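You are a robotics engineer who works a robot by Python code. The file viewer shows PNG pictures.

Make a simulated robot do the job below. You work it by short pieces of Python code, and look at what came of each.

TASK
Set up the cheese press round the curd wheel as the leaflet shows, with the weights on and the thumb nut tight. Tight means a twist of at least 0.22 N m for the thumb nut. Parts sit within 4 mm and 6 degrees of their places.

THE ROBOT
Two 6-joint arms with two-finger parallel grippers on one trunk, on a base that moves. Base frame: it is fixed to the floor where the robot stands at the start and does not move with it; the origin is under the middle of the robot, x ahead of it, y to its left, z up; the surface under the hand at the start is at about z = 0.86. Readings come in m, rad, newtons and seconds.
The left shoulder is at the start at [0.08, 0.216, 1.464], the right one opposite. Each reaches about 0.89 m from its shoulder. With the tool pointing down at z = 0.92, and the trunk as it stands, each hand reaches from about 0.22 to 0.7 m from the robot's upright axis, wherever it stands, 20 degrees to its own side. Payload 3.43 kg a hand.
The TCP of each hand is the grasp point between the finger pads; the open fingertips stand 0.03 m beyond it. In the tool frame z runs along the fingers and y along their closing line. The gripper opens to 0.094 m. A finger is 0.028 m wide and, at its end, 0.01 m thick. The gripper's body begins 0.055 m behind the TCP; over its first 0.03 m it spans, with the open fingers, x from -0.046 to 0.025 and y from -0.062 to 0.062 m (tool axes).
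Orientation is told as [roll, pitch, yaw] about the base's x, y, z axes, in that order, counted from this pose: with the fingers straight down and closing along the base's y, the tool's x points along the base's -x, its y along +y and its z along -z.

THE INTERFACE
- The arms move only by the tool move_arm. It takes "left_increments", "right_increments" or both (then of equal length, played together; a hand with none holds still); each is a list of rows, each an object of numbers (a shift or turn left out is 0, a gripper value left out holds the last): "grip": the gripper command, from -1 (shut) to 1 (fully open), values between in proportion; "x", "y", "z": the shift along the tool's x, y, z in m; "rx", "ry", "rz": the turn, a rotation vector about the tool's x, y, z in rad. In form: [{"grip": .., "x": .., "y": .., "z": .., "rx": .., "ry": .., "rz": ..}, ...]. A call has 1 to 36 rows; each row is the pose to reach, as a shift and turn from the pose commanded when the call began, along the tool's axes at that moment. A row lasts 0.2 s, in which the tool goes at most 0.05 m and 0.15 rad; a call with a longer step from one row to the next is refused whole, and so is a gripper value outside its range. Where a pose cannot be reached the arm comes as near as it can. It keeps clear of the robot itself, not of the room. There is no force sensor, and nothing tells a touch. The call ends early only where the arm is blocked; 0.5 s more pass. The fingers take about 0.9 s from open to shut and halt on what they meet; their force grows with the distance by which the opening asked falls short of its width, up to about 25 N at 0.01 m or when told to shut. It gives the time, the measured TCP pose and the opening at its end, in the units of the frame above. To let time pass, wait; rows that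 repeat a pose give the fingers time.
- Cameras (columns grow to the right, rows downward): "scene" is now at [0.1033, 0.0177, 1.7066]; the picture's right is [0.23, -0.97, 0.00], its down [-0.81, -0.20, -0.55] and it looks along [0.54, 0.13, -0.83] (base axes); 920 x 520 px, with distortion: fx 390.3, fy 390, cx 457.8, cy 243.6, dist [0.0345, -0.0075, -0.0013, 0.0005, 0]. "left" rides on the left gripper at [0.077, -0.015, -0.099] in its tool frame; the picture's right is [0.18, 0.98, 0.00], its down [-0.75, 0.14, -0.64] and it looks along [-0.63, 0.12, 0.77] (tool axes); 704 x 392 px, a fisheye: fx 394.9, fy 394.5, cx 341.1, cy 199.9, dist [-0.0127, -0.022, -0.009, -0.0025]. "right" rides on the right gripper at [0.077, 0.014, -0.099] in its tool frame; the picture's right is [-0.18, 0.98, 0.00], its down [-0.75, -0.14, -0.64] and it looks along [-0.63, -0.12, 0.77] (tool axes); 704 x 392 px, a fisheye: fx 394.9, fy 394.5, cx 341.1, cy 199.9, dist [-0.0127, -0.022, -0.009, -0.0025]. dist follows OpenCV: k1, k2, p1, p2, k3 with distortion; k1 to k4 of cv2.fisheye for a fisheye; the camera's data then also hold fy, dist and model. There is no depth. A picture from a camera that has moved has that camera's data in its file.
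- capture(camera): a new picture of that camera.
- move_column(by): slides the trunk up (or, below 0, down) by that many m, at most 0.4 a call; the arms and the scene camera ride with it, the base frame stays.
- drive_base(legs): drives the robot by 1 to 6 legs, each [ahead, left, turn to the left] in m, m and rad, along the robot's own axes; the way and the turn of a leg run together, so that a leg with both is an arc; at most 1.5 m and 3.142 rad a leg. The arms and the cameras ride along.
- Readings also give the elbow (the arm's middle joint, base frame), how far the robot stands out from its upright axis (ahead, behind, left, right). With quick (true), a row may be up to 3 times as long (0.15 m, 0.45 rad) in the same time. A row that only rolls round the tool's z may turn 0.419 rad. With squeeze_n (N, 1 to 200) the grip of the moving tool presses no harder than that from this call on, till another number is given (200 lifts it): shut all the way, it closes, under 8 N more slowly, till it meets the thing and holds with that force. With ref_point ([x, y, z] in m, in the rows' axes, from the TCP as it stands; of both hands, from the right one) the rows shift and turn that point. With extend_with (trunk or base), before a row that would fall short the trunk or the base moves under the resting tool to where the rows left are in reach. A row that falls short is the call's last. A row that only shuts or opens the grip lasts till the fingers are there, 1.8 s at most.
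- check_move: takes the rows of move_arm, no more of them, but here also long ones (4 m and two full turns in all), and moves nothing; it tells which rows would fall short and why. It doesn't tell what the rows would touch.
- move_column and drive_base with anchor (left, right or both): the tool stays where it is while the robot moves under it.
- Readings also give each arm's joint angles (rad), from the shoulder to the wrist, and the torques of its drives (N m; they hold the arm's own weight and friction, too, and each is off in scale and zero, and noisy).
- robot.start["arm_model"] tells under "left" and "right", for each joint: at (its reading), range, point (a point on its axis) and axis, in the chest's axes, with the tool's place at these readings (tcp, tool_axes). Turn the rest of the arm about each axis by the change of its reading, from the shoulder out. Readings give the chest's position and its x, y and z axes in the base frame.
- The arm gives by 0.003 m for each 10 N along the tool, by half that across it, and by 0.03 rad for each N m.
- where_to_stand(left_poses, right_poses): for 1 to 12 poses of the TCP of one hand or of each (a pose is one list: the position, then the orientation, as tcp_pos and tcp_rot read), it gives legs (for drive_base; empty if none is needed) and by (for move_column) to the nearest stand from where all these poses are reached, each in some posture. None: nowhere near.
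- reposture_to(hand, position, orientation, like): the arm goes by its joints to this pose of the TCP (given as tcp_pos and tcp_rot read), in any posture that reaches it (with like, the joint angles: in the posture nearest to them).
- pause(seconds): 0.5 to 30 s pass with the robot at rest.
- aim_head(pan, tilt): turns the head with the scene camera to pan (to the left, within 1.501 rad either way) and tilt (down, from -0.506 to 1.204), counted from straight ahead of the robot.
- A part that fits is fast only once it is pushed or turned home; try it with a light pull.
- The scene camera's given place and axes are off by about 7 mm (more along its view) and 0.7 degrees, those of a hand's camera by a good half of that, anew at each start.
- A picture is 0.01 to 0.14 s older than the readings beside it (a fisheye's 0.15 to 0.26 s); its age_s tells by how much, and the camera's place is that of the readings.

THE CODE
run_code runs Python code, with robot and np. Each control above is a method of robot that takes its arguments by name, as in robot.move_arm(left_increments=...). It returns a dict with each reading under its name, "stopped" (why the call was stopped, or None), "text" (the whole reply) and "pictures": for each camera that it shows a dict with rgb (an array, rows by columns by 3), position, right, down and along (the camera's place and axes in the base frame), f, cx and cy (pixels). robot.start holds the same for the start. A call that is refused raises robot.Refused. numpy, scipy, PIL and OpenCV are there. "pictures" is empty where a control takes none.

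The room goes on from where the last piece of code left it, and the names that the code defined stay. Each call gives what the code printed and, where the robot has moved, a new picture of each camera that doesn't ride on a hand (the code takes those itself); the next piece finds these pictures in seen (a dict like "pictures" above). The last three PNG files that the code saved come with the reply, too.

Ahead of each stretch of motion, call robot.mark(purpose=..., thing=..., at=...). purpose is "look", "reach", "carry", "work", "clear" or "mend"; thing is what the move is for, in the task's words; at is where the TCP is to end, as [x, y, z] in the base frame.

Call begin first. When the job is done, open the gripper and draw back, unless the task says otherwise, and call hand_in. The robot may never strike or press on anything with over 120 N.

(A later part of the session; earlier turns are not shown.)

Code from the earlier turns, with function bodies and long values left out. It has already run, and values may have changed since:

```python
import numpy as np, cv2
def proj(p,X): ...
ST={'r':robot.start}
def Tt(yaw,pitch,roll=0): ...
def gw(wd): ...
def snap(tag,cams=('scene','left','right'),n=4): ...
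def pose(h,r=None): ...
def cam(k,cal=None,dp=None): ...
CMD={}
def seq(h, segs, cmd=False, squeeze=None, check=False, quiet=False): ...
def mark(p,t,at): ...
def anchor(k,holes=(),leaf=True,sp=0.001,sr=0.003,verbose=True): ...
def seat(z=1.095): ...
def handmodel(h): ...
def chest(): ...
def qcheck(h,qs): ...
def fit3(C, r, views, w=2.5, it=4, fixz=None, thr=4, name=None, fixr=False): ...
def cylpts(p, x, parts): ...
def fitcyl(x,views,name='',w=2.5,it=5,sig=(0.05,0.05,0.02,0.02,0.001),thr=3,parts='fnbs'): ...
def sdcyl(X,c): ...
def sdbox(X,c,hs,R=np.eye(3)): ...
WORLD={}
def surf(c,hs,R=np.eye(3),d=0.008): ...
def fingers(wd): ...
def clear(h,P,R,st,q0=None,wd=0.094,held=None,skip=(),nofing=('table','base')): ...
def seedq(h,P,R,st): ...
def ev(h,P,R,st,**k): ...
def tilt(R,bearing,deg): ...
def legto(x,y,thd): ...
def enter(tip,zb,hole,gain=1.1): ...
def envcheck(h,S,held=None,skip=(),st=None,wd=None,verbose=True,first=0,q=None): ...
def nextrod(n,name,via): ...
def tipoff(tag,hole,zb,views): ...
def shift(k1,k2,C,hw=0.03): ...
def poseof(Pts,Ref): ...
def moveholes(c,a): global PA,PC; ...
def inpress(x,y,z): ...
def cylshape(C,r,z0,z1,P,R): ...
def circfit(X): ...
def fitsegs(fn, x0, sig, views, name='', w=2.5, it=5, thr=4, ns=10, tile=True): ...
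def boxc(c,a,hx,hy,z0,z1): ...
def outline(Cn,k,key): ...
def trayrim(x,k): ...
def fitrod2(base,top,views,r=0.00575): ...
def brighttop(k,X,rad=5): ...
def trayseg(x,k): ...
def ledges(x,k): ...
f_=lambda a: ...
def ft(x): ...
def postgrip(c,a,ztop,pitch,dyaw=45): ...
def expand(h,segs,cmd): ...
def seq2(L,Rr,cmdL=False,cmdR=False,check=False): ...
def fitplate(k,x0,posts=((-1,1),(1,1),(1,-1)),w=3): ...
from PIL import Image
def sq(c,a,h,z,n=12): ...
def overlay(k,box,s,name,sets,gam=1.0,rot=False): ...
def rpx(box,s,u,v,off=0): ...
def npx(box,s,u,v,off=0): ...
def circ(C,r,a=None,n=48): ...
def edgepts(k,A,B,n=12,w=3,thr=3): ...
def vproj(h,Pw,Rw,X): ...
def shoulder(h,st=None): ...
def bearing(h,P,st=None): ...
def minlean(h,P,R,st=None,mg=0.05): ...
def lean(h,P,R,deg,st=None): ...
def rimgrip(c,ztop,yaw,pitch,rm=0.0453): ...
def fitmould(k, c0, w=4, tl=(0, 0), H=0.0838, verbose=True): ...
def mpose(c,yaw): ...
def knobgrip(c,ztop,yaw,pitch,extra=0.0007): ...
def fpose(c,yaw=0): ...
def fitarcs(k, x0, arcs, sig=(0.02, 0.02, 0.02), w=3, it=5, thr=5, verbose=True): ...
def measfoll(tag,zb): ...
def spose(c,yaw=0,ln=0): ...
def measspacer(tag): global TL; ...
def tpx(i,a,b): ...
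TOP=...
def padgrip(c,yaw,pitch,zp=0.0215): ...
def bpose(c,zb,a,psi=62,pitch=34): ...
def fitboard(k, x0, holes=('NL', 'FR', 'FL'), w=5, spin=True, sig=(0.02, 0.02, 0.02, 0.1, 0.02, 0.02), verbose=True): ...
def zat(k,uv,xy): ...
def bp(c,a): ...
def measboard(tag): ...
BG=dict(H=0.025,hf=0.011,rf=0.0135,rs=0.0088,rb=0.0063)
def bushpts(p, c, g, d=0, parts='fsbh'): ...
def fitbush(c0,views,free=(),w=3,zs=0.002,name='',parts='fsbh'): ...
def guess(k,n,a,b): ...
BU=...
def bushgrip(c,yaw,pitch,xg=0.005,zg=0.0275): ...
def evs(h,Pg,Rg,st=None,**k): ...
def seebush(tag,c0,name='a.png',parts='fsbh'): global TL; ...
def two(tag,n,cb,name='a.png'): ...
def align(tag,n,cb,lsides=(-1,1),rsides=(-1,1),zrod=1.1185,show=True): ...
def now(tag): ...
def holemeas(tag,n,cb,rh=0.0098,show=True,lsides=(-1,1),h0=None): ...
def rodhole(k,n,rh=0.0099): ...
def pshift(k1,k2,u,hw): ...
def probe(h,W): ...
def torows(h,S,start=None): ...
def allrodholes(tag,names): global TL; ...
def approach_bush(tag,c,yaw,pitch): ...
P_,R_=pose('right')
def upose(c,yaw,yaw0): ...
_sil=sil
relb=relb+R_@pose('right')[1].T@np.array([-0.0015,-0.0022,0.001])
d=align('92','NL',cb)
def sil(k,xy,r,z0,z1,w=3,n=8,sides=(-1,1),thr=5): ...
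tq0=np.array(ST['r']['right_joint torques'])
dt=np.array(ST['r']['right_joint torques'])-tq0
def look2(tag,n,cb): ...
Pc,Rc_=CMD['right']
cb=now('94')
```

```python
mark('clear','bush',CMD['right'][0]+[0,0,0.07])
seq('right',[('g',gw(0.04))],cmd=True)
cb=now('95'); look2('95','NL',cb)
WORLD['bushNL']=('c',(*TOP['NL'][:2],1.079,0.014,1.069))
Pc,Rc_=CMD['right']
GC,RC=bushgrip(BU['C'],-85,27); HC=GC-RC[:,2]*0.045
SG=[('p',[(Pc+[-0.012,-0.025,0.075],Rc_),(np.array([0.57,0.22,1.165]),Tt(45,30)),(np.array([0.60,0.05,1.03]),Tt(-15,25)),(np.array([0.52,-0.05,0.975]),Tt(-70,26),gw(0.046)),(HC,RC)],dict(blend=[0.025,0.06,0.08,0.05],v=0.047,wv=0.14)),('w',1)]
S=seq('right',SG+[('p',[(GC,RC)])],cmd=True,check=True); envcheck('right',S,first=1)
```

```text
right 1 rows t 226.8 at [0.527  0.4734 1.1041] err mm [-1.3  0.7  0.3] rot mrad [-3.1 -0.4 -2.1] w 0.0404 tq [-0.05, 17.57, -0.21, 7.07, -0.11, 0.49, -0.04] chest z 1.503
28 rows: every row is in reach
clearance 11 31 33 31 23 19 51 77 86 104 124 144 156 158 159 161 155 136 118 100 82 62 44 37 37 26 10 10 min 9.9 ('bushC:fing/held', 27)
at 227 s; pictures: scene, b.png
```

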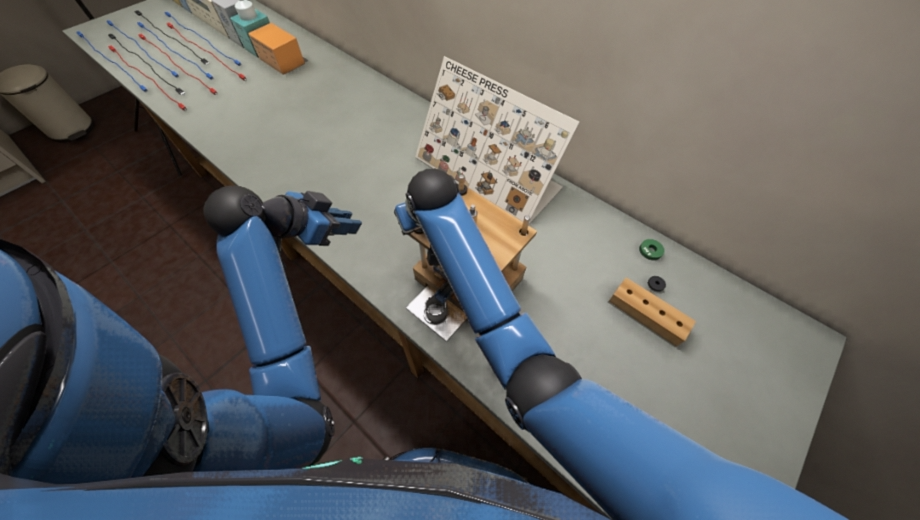

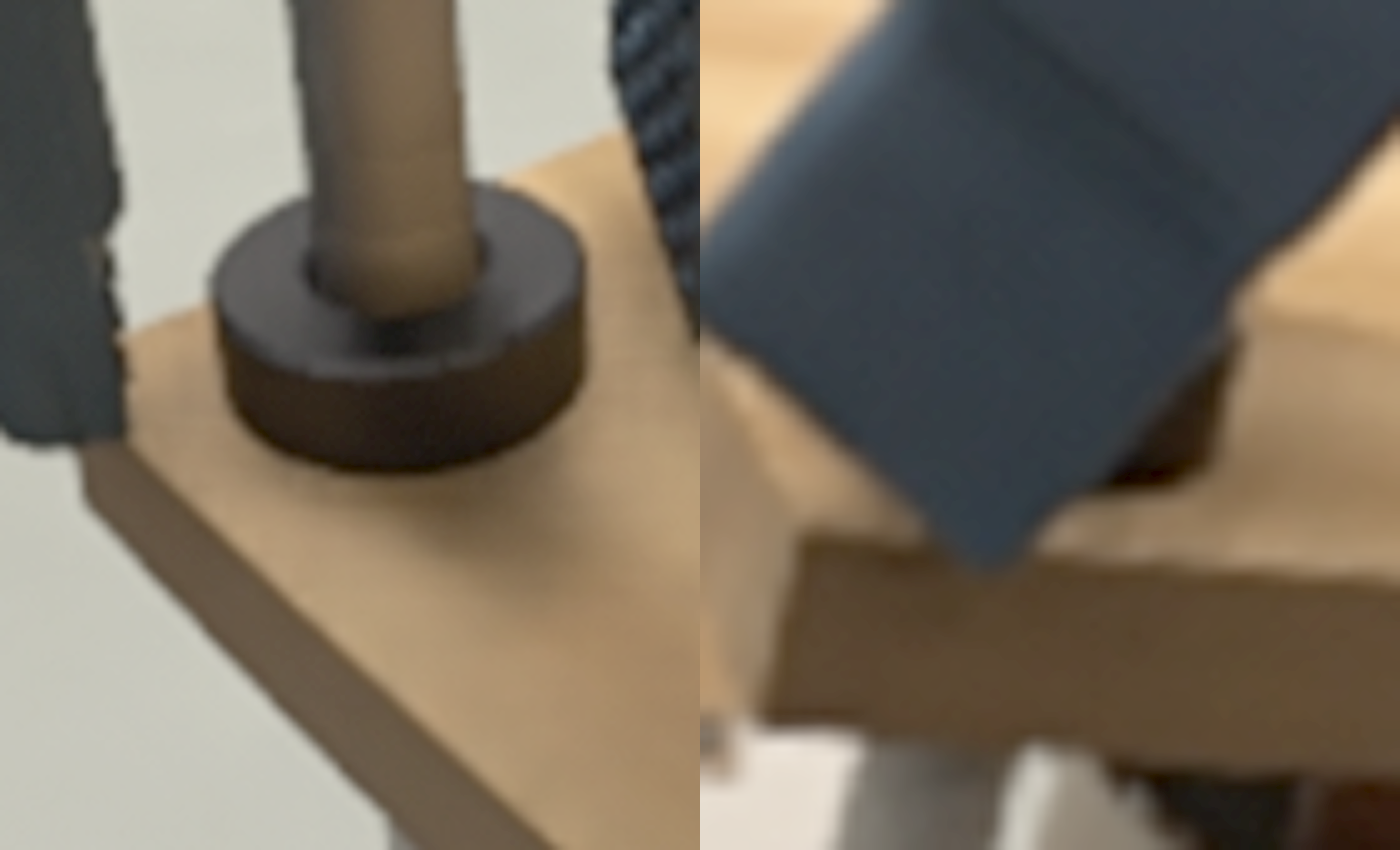

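```python
SG=[('p',[(Pc+[-0.012,-0.025,0.08],Rc_),(np.array([0.575,0.22,1.178]),Tt(45,33)),(np.array([0.60,0.05,1.03]),Tt(-15,25)),(np.array([0.52,-0.05,0.975]),Tt(-70,26),gw(0.046)),(HC,RC)],dict(blend=[0.025,0.06,0.08,0.05],v=0.047,wv=0.14)),('w',1)]
S=seq('right',SG,cmd=True,check=True); c=envcheck('right',S,first=2); assert c>0.02
mark('reach','bush',GC)
seq('right',SG,cmd=True)
snap('96'); anchor('96S'); anchor('96L'); TL=[]
xa=fitbush(BU['C'],['96R'],w=6,zs=0.001,name='C')
xd=fitbush(BU['D'],['96R'],w=5,zs=0.001,name='D')
overlay('96R',(200,0,500,250),3,'b.png',[(bushpts(cam('96R'),x_,BG)[0],(255,0,255)) for x_ in(xa,xd)],rot=True,gam=0.7)
RH=allrodholes('96',('FR','NR'))
```

```text
25 rows: every row is in reach
clearance 11 31 36 29 34 28 55 82 90 105 124 145 156 159 159 161 155 136 118 101 83 62 44 37 37 min 24.7 ('stud:fing/held', 3)
right 25 rows t 232.4 at [ 0.4771 -0.103   0.948 ] err mm [-1.4 -1.9  3.6] rot mrad [-2.3  3.   0.6] w 0.0459 tq [-0.24, -0.37, -0.3, 6.64, -0.51, -0.24, -0.06] chest z 1.503
96S anchored on 18 [] [ 0.   0.1  0.1 -0.3  0.2  0. ] res px 0.05
96L anchored on 6 [] [ 0.1 -0.   0.3 -0.2  1.4 -1.9] res px 0.15
C [ 0.4819 -0.1357  0.882 ] rms 0.23 [77]
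D [ 0.4666 -0.2255  0.8816] rms 0.21 [78]
96L FR dir [0.55 0.84] rod-hole 1.16 rod w 11.41
96S FR dir [-0.42  0.91] rod-hole 0.34 rod w 12.16
  -> FR [0.91 0.79]
96L NR dir [0.71 0.7 ] rod-hole 0.5 rod w 10.46
96S NR dir [-0.54  0.84] rod-hole -0.69 rod w 12.13
  -> NR [ 0.93 -0.22]
at 232 s; pictures: scene, b.png, a.png
```

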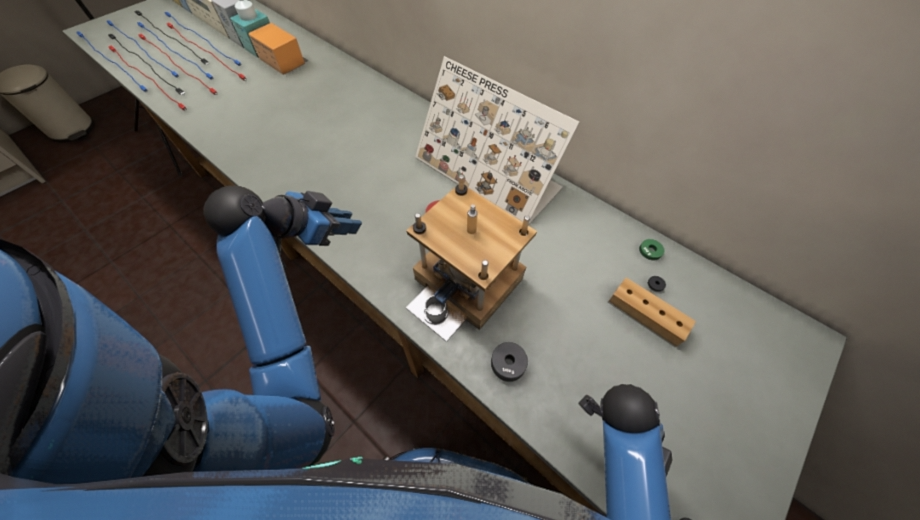

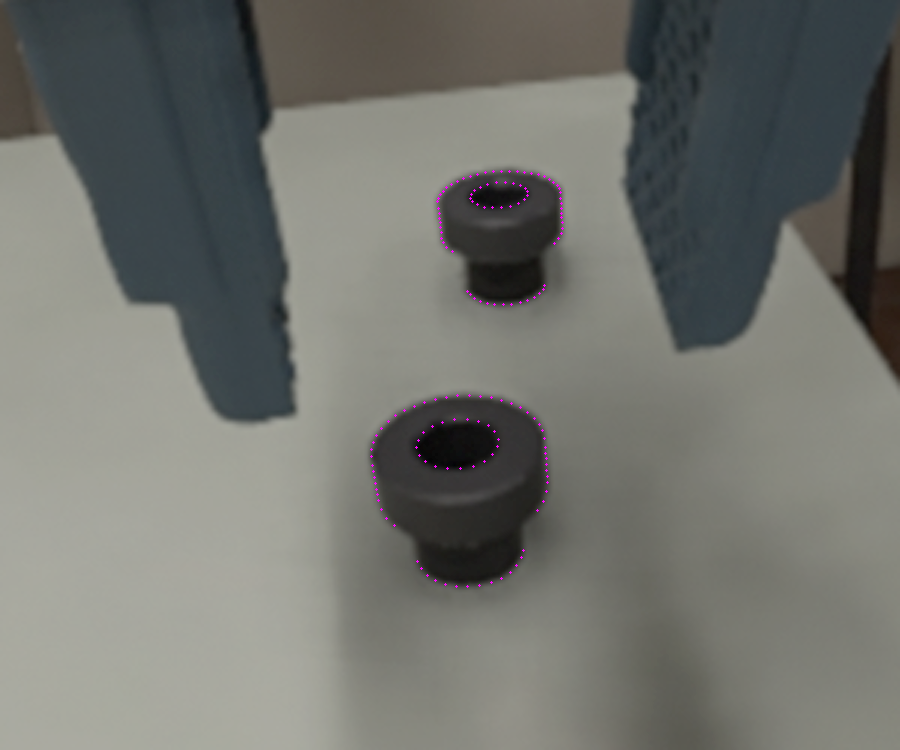

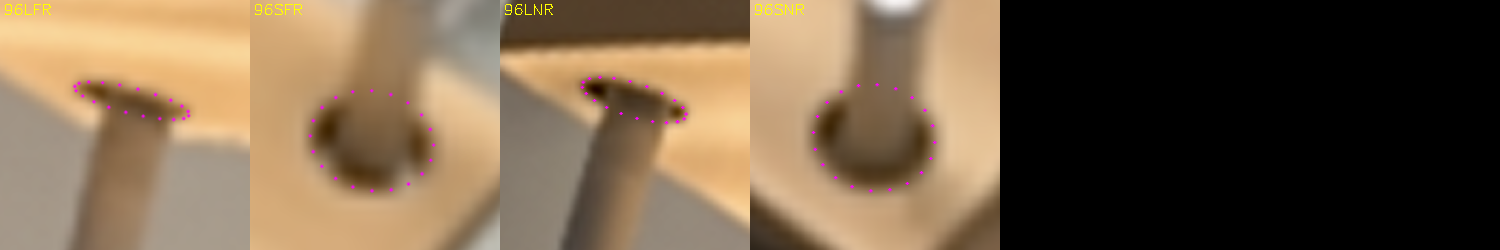

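```python
BG.update(rf=0.01375,rs=0.0091,H=0.0233)
xa=fitbush(xa,['96R'],w=3,zs=0.003,name='C')
xa=approach_bush('97',xa[:3],-85,27)
```

```text
C [ 0.4819 -0.1343  0.8831] rms 0.21 [77]
right 5 rows t 233.8 at [ 0.4827 -0.1263  0.906 ] err mm [ 0.7 -0.3  2.7] rot mrad [-2.5  8.  -1.4] w 0.0389 tq [-0.41, -0.51, -0.23, 6.88, -0.52, -0.2, -0.05] chest z 1.503
bush [ 0.483  -0.1312  0.8831] rms 0.31 [66]
flange centre in tool [ 8.2  0.2 26.7]
at 234 s; pictures: scene, a.png
```

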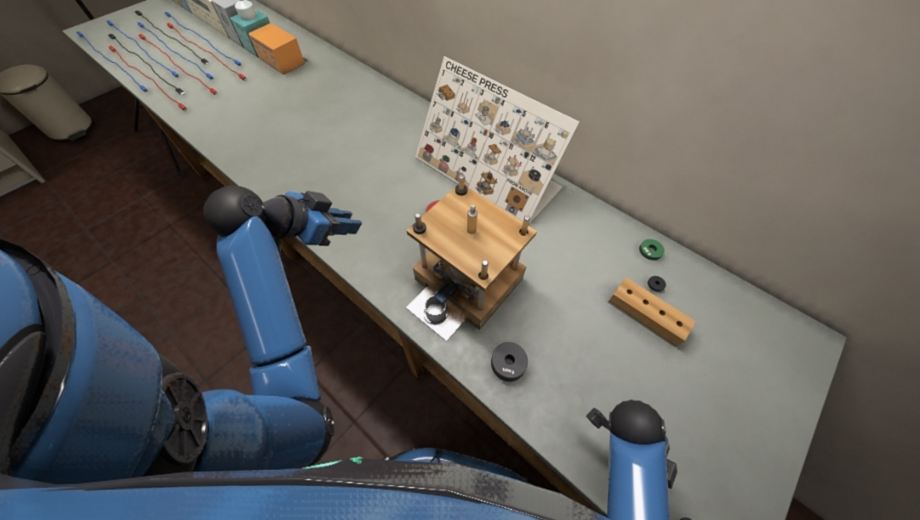

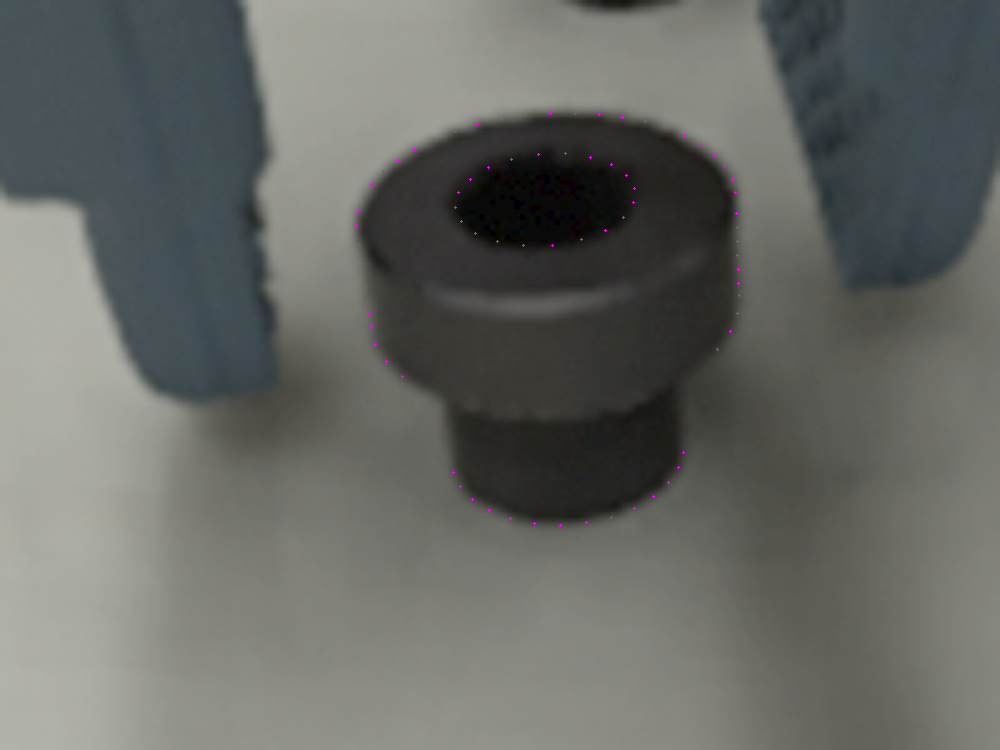

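```python
Pc,Rc_=CMD['right']
seq('right',[('p',[(Pc+Rc_@[0.0012,0.0002,0.0003],Rc_,gw(0.034))]),('g',-1),('w',1)],cmd=True,squeeze=12)
xa=seebush('98',xa,parts='fbh')
P_,R_=pose('right'); relb=xa[:3]-P_; WORLD.pop('bushC',None)
held=cylshape(xa[:3],0.014,xa[2]-0.0235,xa[2],P_,R_)
RCM=R_
T_=TOP['FR']; YN=55; Y0=-85
SG=[('p',[upose(xa[:3]+[0.003,0.015,0.045],Y0,Y0),upose((0.56,-0.04,0.975),-55,Y0),upose((0.68,0.09,1.05),0,Y0),upose((0.69,0.22,1.15),45,Y0),upose(np.r_[T_[:2],1.168],YN,Y0)],dict(blend=[0.02,0.06,0.06,0.04],v=0.046,wv=0.14)),('p',[upose(np.r_[T_[:2],1.1185+0.0235+0.007],YN,Y0)],dict(v=0.01)),('w',1)]
S=seq('right',SG,cmd=True,check=True); envcheck('right',S,held=held,wd=0.027,first=1)
print([evs('right',*upose(np.r_[T_[:2],z],YN,Y0),wd=0.04,skip=('rFR','board')) for z in (1.15,1.08)])
```

```text
right 3 rows t 235.1 at [ 0.4824 -0.1272  0.9064] err mm [ 0.3 -2.1  3.9] rot mrad [-4.2  6.3 -2.4] w 0.0256 tq [-0.14, 0.27, -0.26, 6.42, -0.42, -0.11, -0.01] chest z 1.503
bush [ 0.4825 -0.1326  0.884 ] rms 0.38 [47]
flange centre in tool [ 7.6 -0.2 26.4]
26 rows: every row is in reach
clearance 63 93 117 144 164 170 174 169 166 158 153 153 149 137 118 101 84 64 37 22 26 23 17 11 10 10 min 9.6 ('rFR:fing/held', 24)
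['0.25/66(J2 0.42,y20,J4 1.81)', '0.44/55(J2 0.34,y20,J4 1.70)']
at 235 s; pictures: scene, a.png
```

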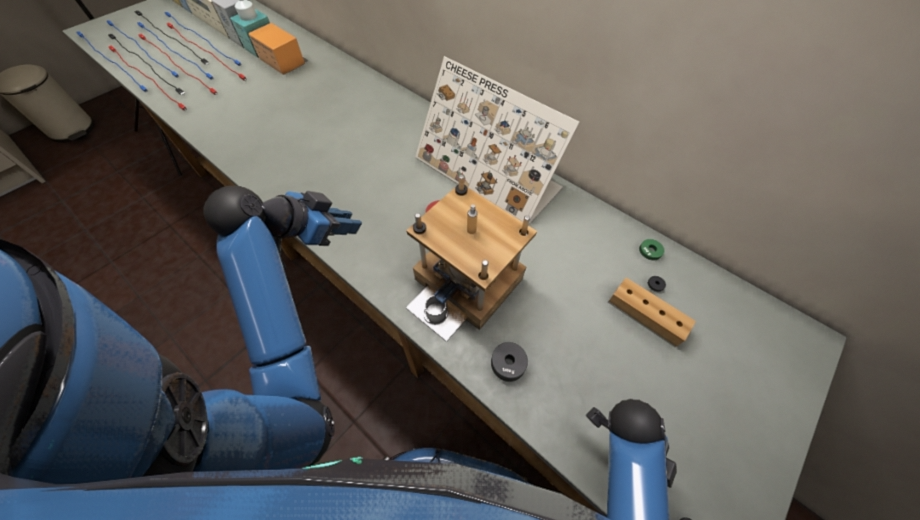

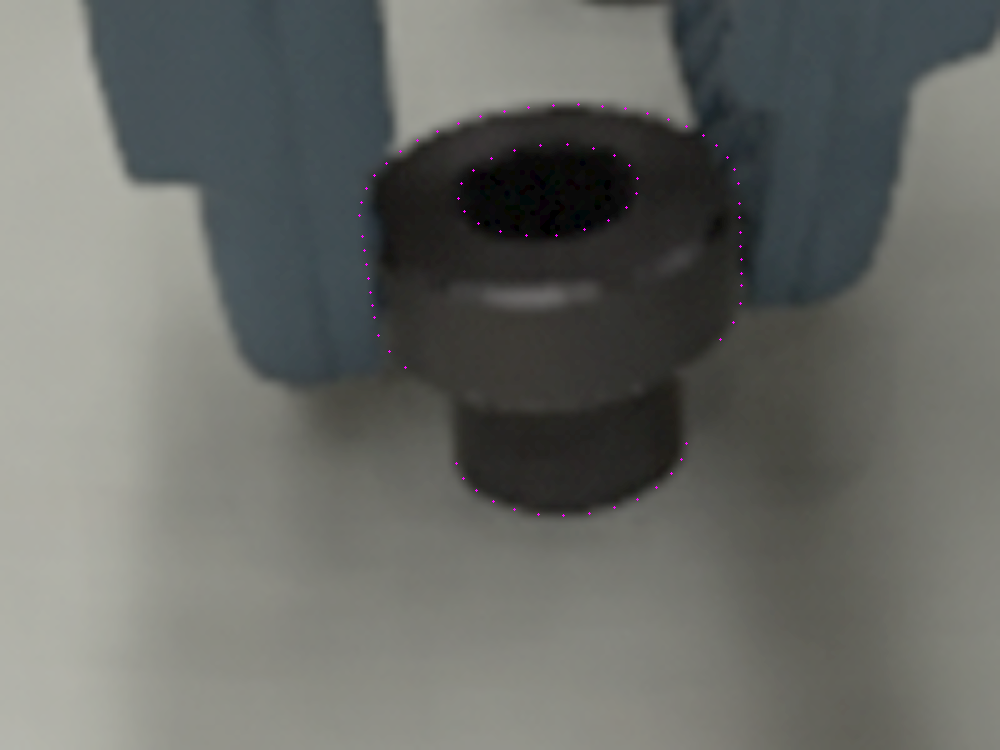

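```python
mark('carry','bush',upose(np.r_[T_[:2],1.08],YN,Y0)[0])
seq('right',SG,cmd=True)
cb=now('99'); print(cb); d=align('99','FR',cb)
```

```text
right 26 rows t 240.5 at [0.6653 0.3058 1.1711] err mm [ 0.6  0.  -0.3] rot mrad [-6.3  3.5  1.6] w 0.0256 tq [0.22, 15.32, -0.33, 6.32, 0.06, 0.57, -0.05] chest z 1.503
[0.6686 0.3099 1.1486]
99R dir [-0.74  0.68] bush {-1: np.float64(-8.67), 1: np.float64(9.6)} rod {-1: np.float64(-7.18), 1: np.float64(4.34)} bush-rod 1.45
99L dir [0.55 0.84] bush {-1: np.float64(-7.48), 1: np.float64(10.4)} rod {-1: np.float64(-3.69), 1: np.float64(7.71)} bush-rod -0.38
bush - rod mm [-1.49  0.52]  model [ 0.5 -0.1]
at 241 s; pictures: scene, a.png
```

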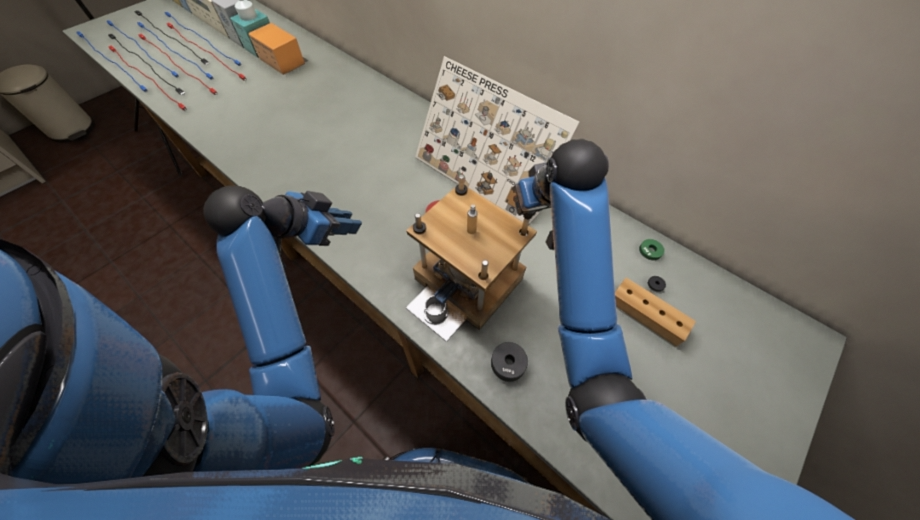

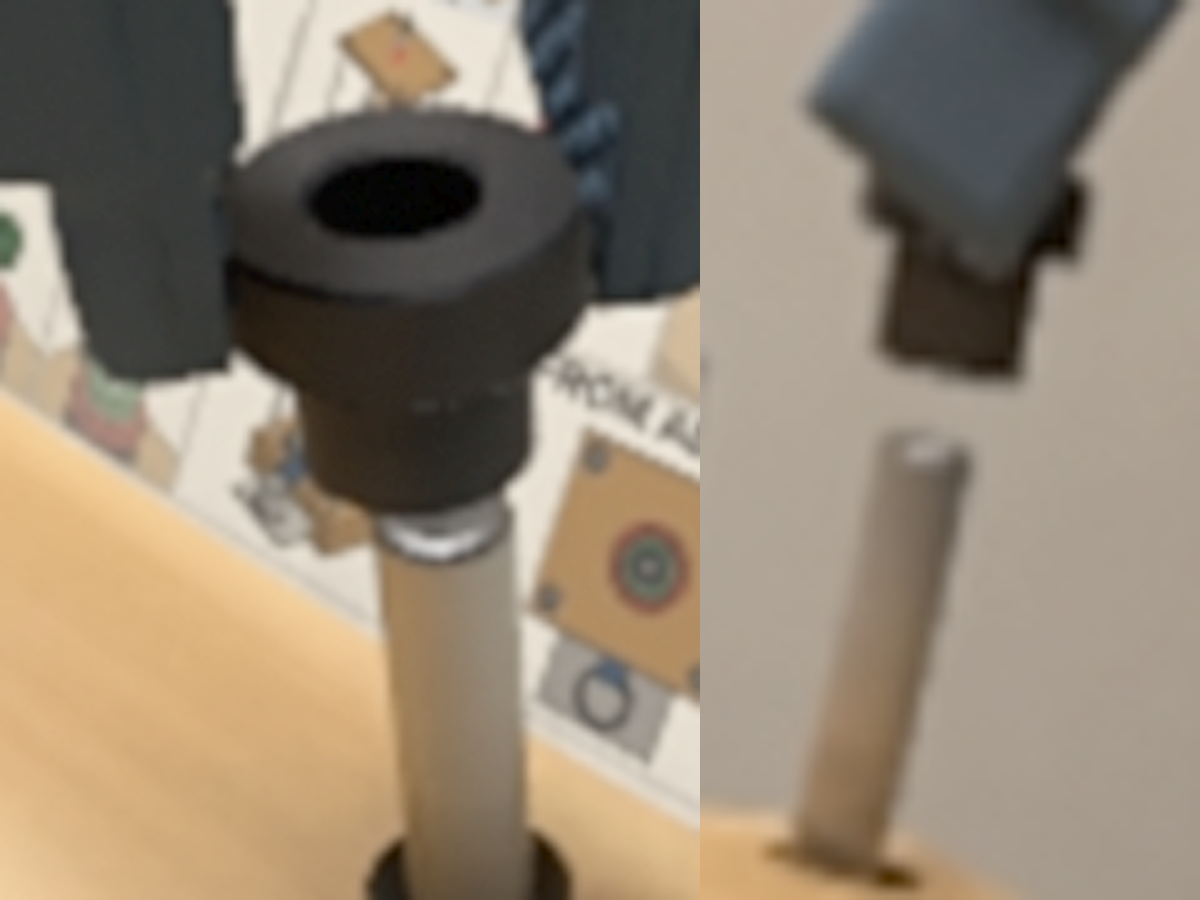

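```python
def slide_on(tag,n,aim=(0,0)):
    global tq0
    cb=now(tag); d=align(tag,n,cb)-np.array(aim)
    if not np.all(np.isfinite(d)) or np.linalg.norm(d)>1.0e-3: print('not yet'); return None
    tq0=np.array(ST['r']['right_joint torques']); Pc,Rc_=CMD['right']
    seq('right',[('p',[(Pc+[-d[0]*0.5,-d[1]*0.5,-0.012],Rc_)],dict(v=0.005))],cmd=True)
    dt=np.array(ST['r']['right_joint torques'])-tq0; print(np.round(dt,2))
    if abs(dt[3])<0.7 and abs(dt[5])<0.35:
        Pc,Rc_=CMD['right']
        seq('right',[('p',[(Pc+[0,0,-0.036],Rc_)],dict(v=0.012)),('w',1)],cmd=True)
        print(np.round(np.array(ST['r']['right_joint torques'])-tq0,2))
    cb=now(tag+'b'); print(cb); look2(tag+'b',n,cb); return cb
Pc,Rc_=CMD['right']
seq('right',[('p',[(Pc+[0.0012,-0.0007,-0.004],Rc_)],dict(v=0.003)),('w',1)],cmd=True)
cb=slide_on('100','FR',(-0.0002,-0.0002))
```

```text
right 4 rows t 241.4 at [0.6662 0.3057 1.1679] err mm [0.3 0.6 0.5] rot mrad [-5.3  3.5  0.2] w 0.0256 tq [-0.26, 15.26, -0.31, 6.88, 0.0, 0.51, -0.04] chest z 1.503
100R dir [-0.74  0.68] bush {-1: np.float64(-8.81), 1: np.float64(9.56)} rod {-1: np.float64(-6.34), 1: np.float64(5.15)} bush-rod -0.25
100L dir [0.54 0.84] bush {-1: np.float64(-8.16), 1: np.float64(9.69)} rod {-1: np.float64(-3.54), 1: np.float64(7.67)} bush-rod -0.74
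bush - rod mm [-0.29 -0.69]  model [ 1.4 -0.3]
right 4 rows t 242.5 at [0.6665 0.3058 1.1559] err mm [0.5 0.4 0.5] rot mrad [-5.   0.8 -0.9] w 0.0256 tq [-0.35, 14.93, -0.3, 6.54, 0.03, 0.66, -0.02] chest z 1.503
[-0.09 -0.33  0.01 -0.34  0.03  0.15  0.02]
right 6 rows t 243.9 at [0.6661 0.3064 1.1211] err mm [0.2 1.  1.7] rot mrad [-5.6  1.4 -1.1] w 0.0256 tq [-0.34, 14.7, -0.34, 7.02, -0.02, 0.49, 0.0] chest z 1.503
[-0.08 -0.56 -0.03  0.14 -0.02 -0.02  0.04]
[0.6695 0.3104 1.0987]
at 244 s; pictures: scene, a.png, b.png
```

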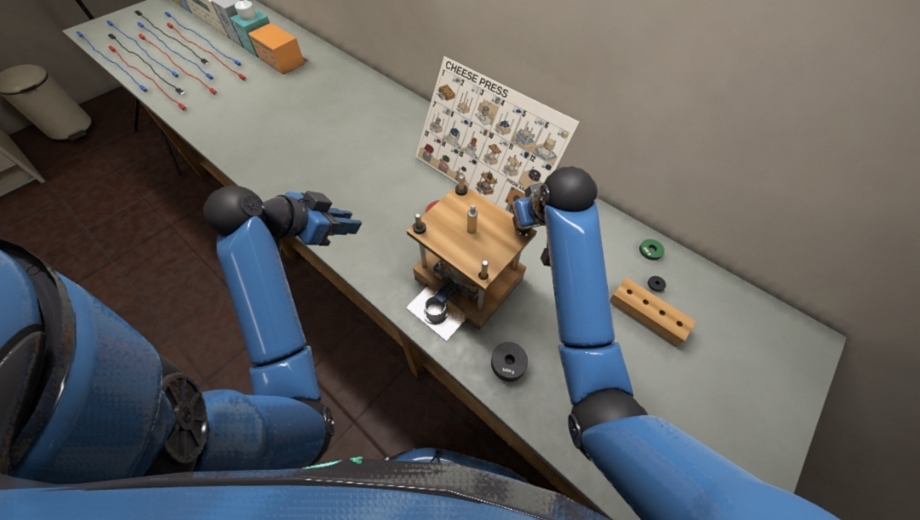

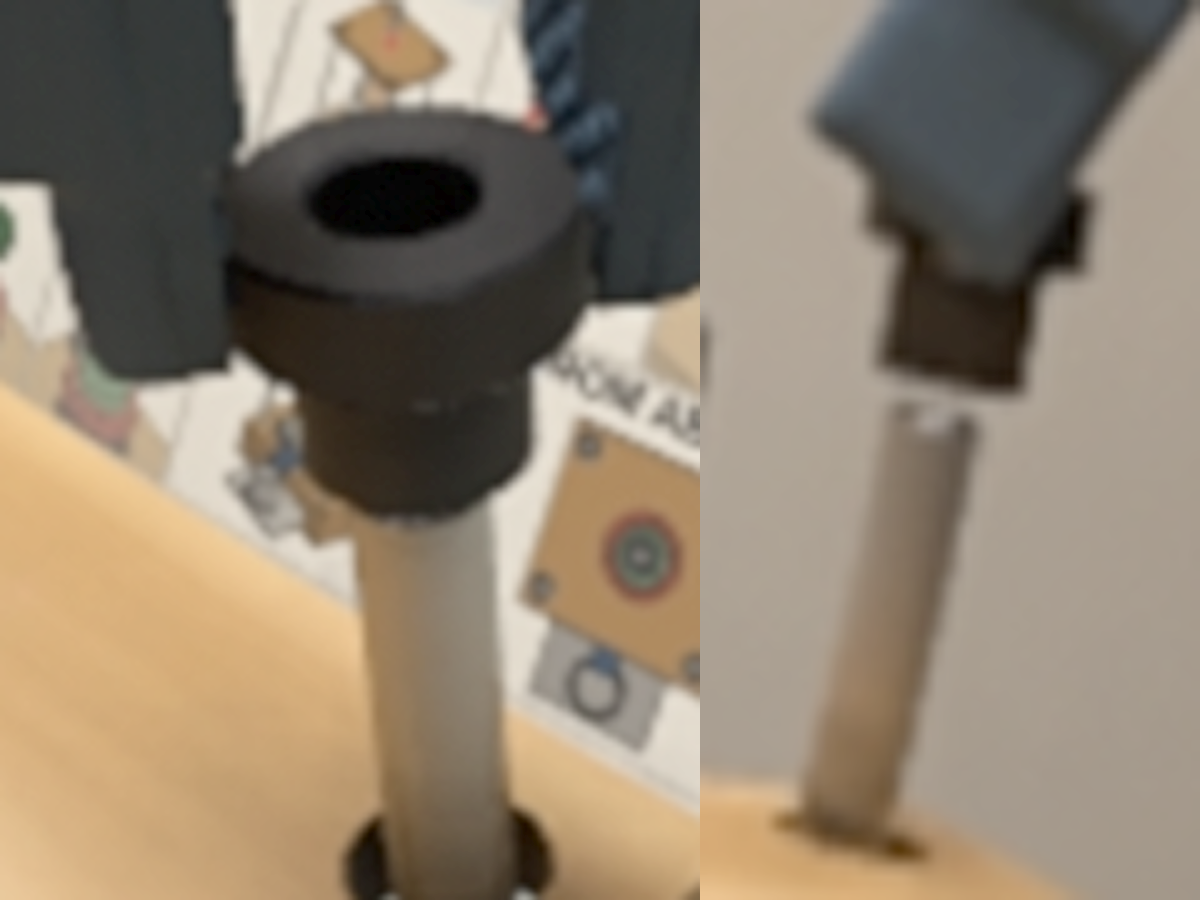

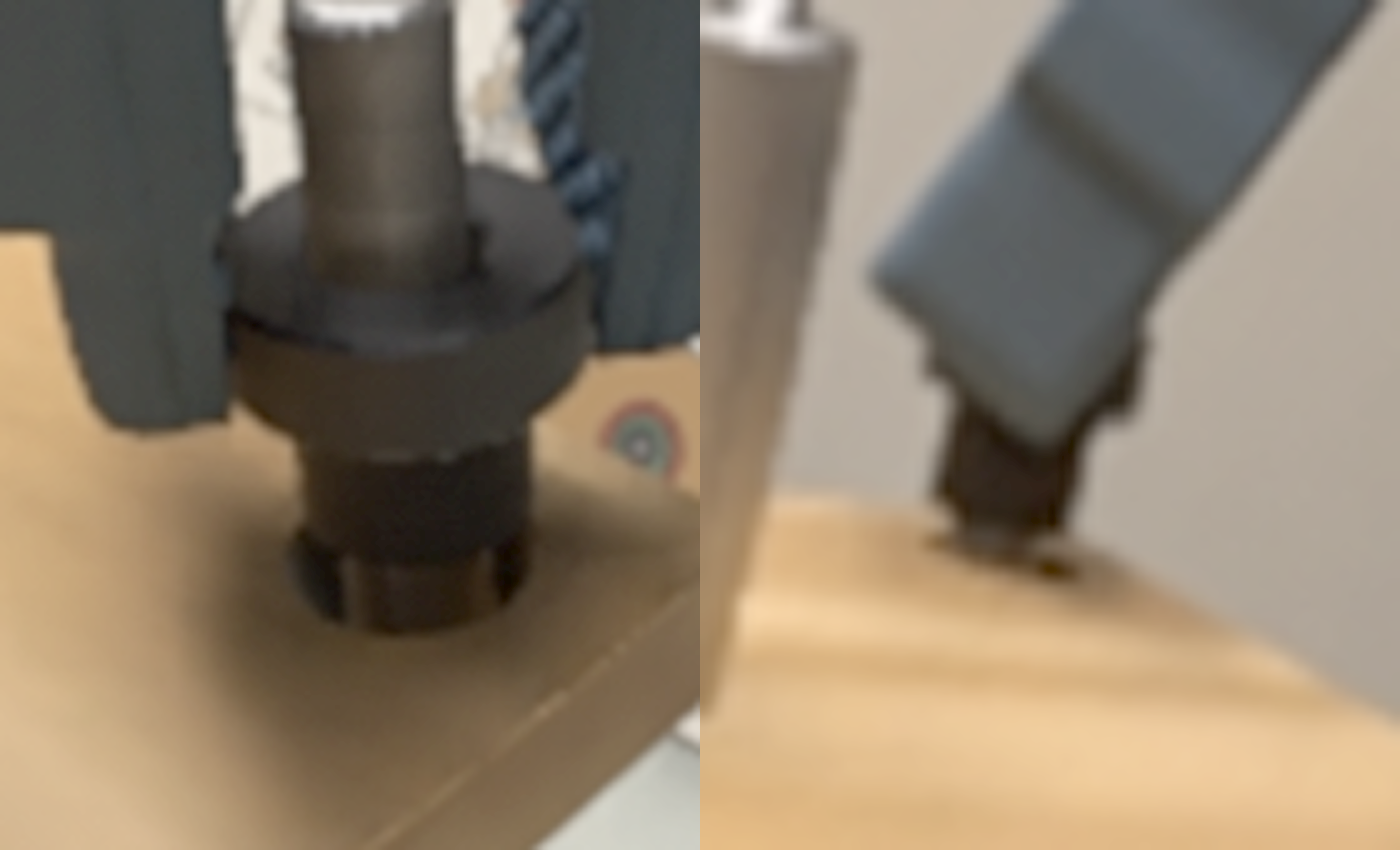

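```python
Pc,Rc_=CMD['right']
seq('right',[('p',[(Pc+[-0.0006,0.0002,-0.002],Rc_),(Pc+[-0.0006,0.0002,-0.0155],Rc_)],dict(v=0.004,blend=0.001)),('w',1)],cmd=True)
print(np.round(np.array(ST['r']['right_joint torques'])-tq0,2))
cb=now('101'); print(cb); look2('101','FR',cb)
print('stud',pshift('100bL','101L',proj(cam('101L'),(0.599,0.3935,1.135)),10))
```

```text
right 7 rows t 245.5 at [0.6679 0.3051 1.1055] err mm [ 2.5 -0.5  1.6] rot mrad [-5.6  1.4 -1.3] w 0.0256 tq [0.28, 14.28, -0.51, 6.53, 0.07, 0.62, -0.08] chest z 1.503
[ 0.54 -0.98 -0.2  -0.35  0.07  0.11 -0.04]
[0.6712 0.3091 1.0831]
stud [0.21 0.04]
at 246 s; pictures: scene, b.png
```

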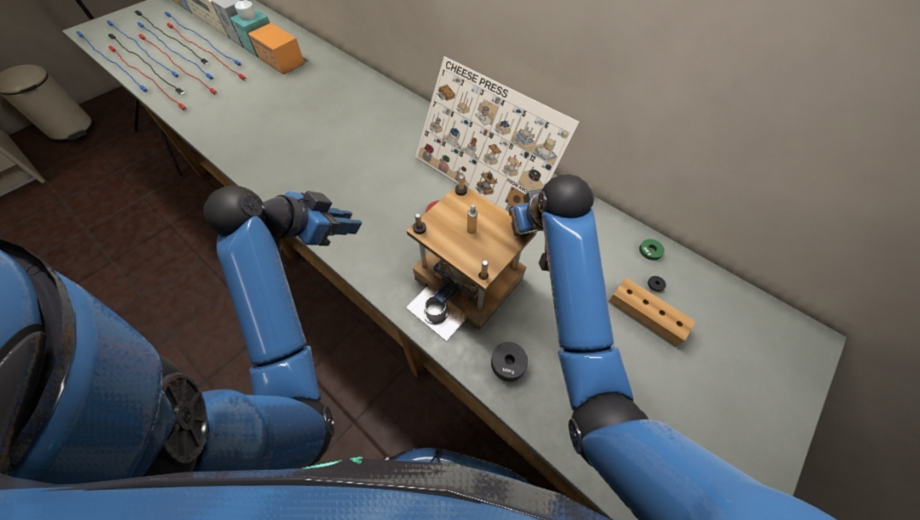

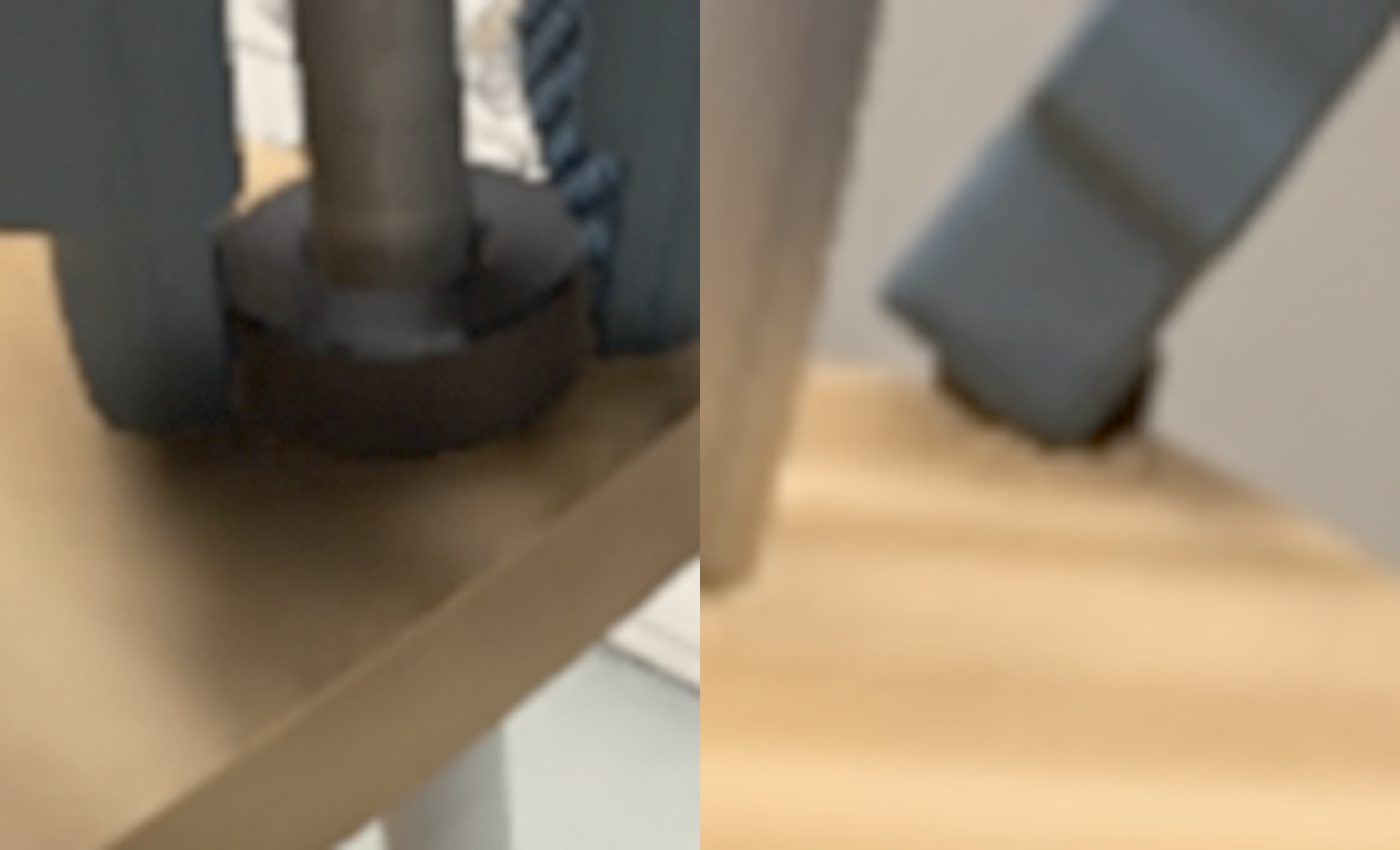

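```python
mark('clear','bush',CMD['right'][0]+[0,0,0.07])
seq('right',[('g',gw(0.04))],cmd=True)
cb=now('102'); look2('102','FR',cb)
WORLD['bushFR']=('c',(*TOP['FR'][:2],1.079,0.014,1.069))
BU['D']=np.array([0.467,-0.221,0.8825])
Pc,Rc_=CMD['right']
GD,RD=bushgrip(BU['D'],-97,43); HD=GD-RD[:,2]*0.045
SG=[('p',[(Pc+[-0.026,-0.04,0.04],Rc_),(np.array([0.64,0.12,1.08]),Tt(15,28)),(np.array([0.58,-0.03,0.99]),Tt(-50,30)),(np.array([0.49,-0.13,0.955]),Tt(-88,40),gw(0.046)),(HD,RD)],dict(blend=[0.025,0.06,0.08,0.04],v=0.047,wv=0.14)),('w',1)]
S=seq('right',SG+[('p',[(GD,RD)])],cmd=True,check=True); envcheck('right',S,first=1)
for dx,dy in ((0,-0.006),(0.005,-0.006),(-0.005,-0.006)): print(probe('right',[(s[0],s[1]) for s in S[:-1]]+[(GD+[dx,dy,0],RD)])[:100])
```

```text
right 1 rows t 246.3 at [0.6681 0.305  1.1055] err mm [ 2.7 -0.6  1.6] rot mrad [-5.2  1.9 -1.1] w 0.0402 tq [-0.67, 13.78, -0.19, 6.76, 0.02, 0.41, -0.02] chest z 1.503
26 rows: every row is in reach
clearance 11 30 43 58 83 109 133 150 159 170 171 171 168 160 153 146 136 111 90 71 46 34 34 23 10 10 min 9.6 ('bushD:fing/held', 25)
every row is in reach
every row is in reach
every row is in reach
at 246 s; pictures: scene, b.png
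```

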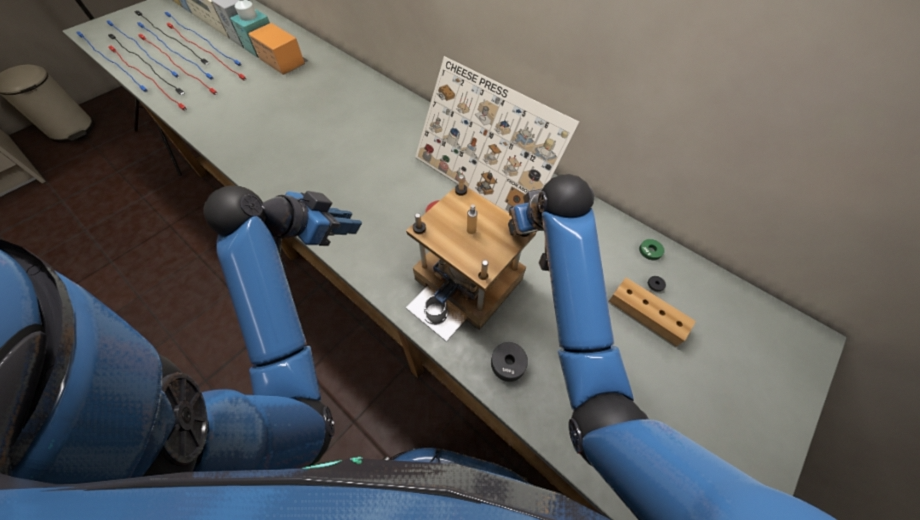

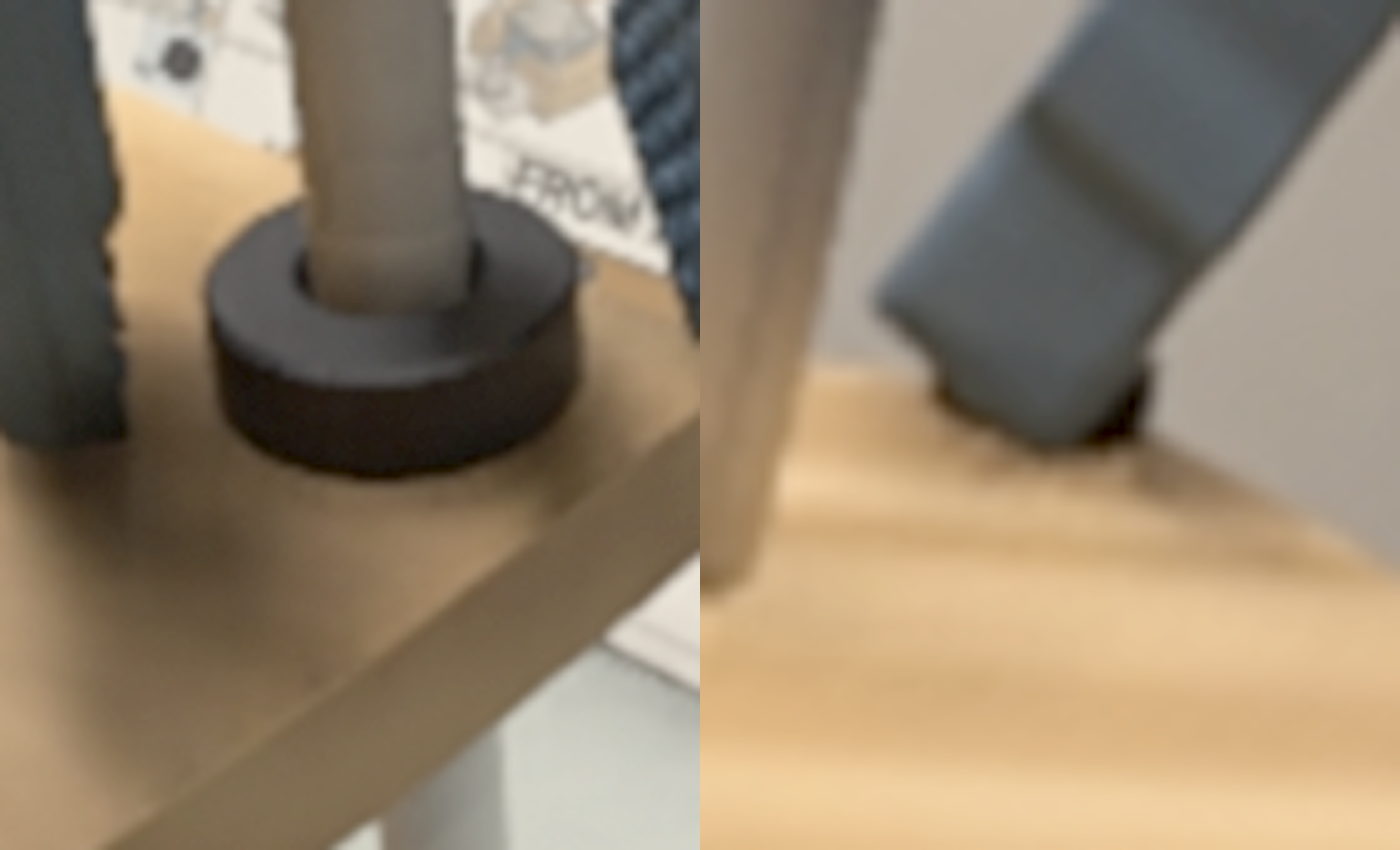

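```python
mark('reach','bush',GD)
seq('right',SG,cmd=True)
snap('103'); anchor('103S'); anchor('103L'); TL=[]
xa=fitbush(BU['D'],['103R'],w=6,zs=0.003,name='D')
overlay('103R',(200,0,500,250),3,'b.png',[(bushpts(cam('103R'),xa,BG)[0],(255,0,255))],rot=True,gam=0.7)
RH=allrodholes('103',('NR',))
```

```text
right 23 rows t 251.5 at [ 0.4717 -0.1779  0.9366] err mm [-0.8 -2.3  2.2] rot mrad [-0.8  4.1 -0.7] w 0.0456 tq [-0.38, 0.84, -0.45, 6.3, -0.71, -0.31, -0.02] chest z 1.503
103S anchored on 18 [] [ 0.   0.1  0.1 -0.3  0.1  0. ] res px 0.05
103L anchored on 6 [] [ 0.1  0.   0.  -0.4  1.1 -1.7] res px 0.14
D [ 0.4678 -0.2223  0.8827] rms 0.28 [75]
103L NR dir [0.71 0.7 ] rod-hole 0.83 rod w 11.59
103S NR dir [-0.54  0.84] rod-hole -0.86 rod w 11.98
  -> NR [ 1.33 -0.16]
at 252 s; pictures: scene, b.png, a.png
```

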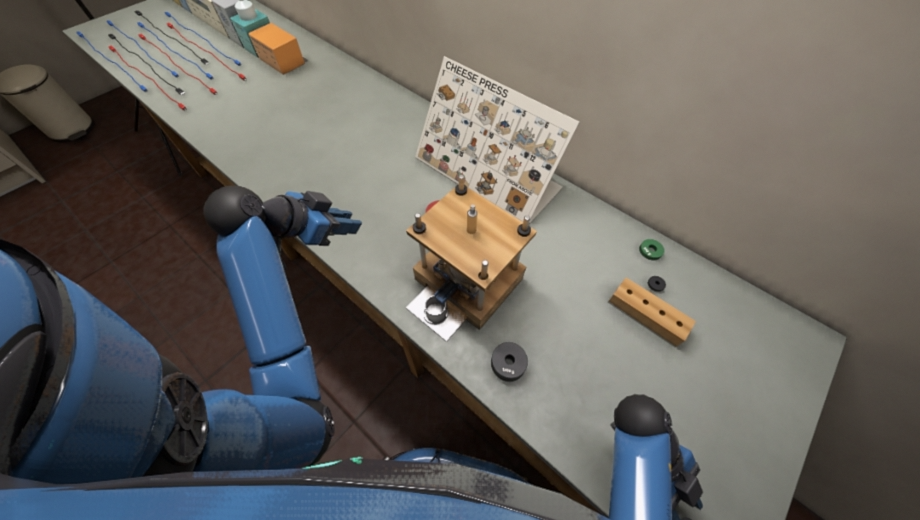

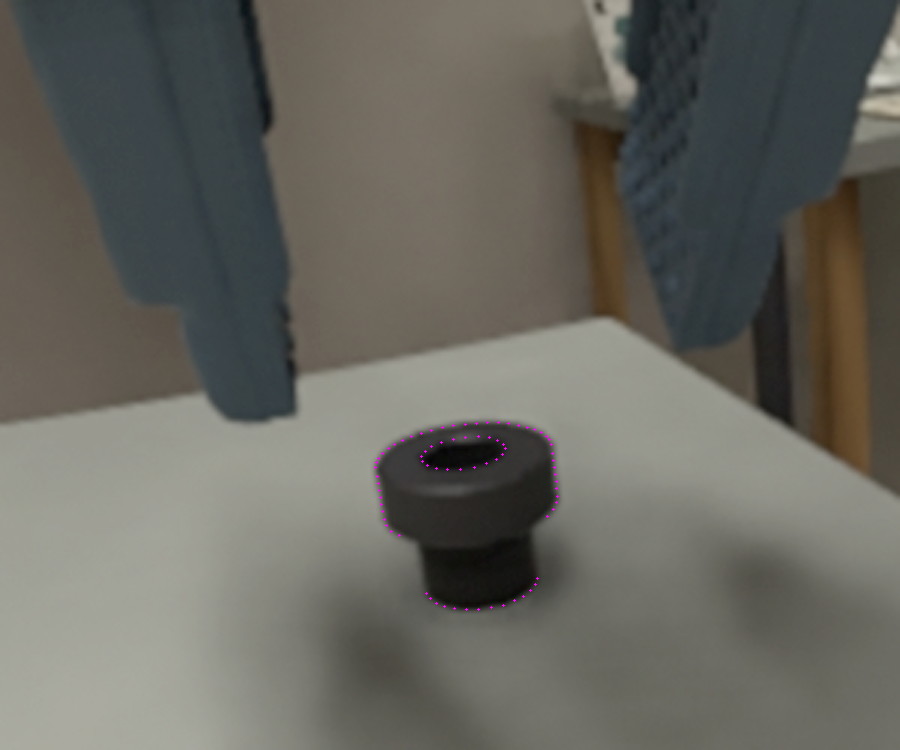

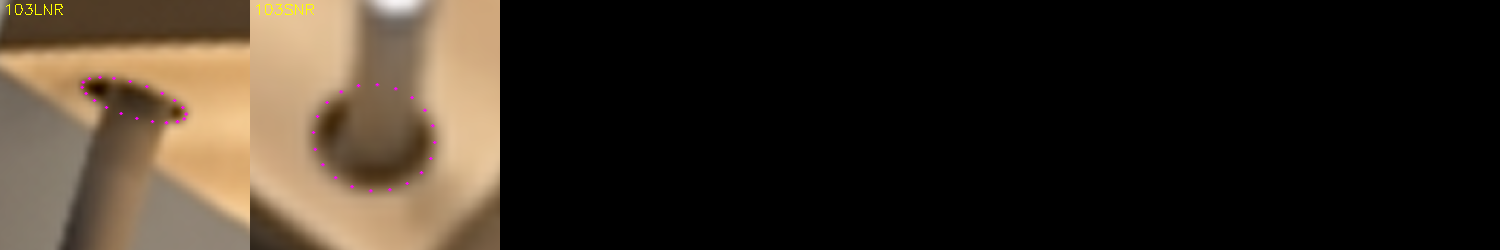

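```python
xa=approach_bush('104',xa[:3]+[0,0.0015,-0.0005],-97,43)
```

```text
right 5 rows t 253.1 at [ 0.47   -0.2067  0.9025] err mm [-0.  -1.3  2.4] rot mrad [-3.  3. -3.] w 0.0413 tq [-0.04, -0.04, -0.17, 6.38, -0.73, -0.34, -0.05] chest z 1.503
bush [ 0.4675 -0.2196  0.8832] rms 0.46 [72]
flange centre in tool [ 6.7 -0.8 26.3]
at 253 s; pictures: scene, a.png
```

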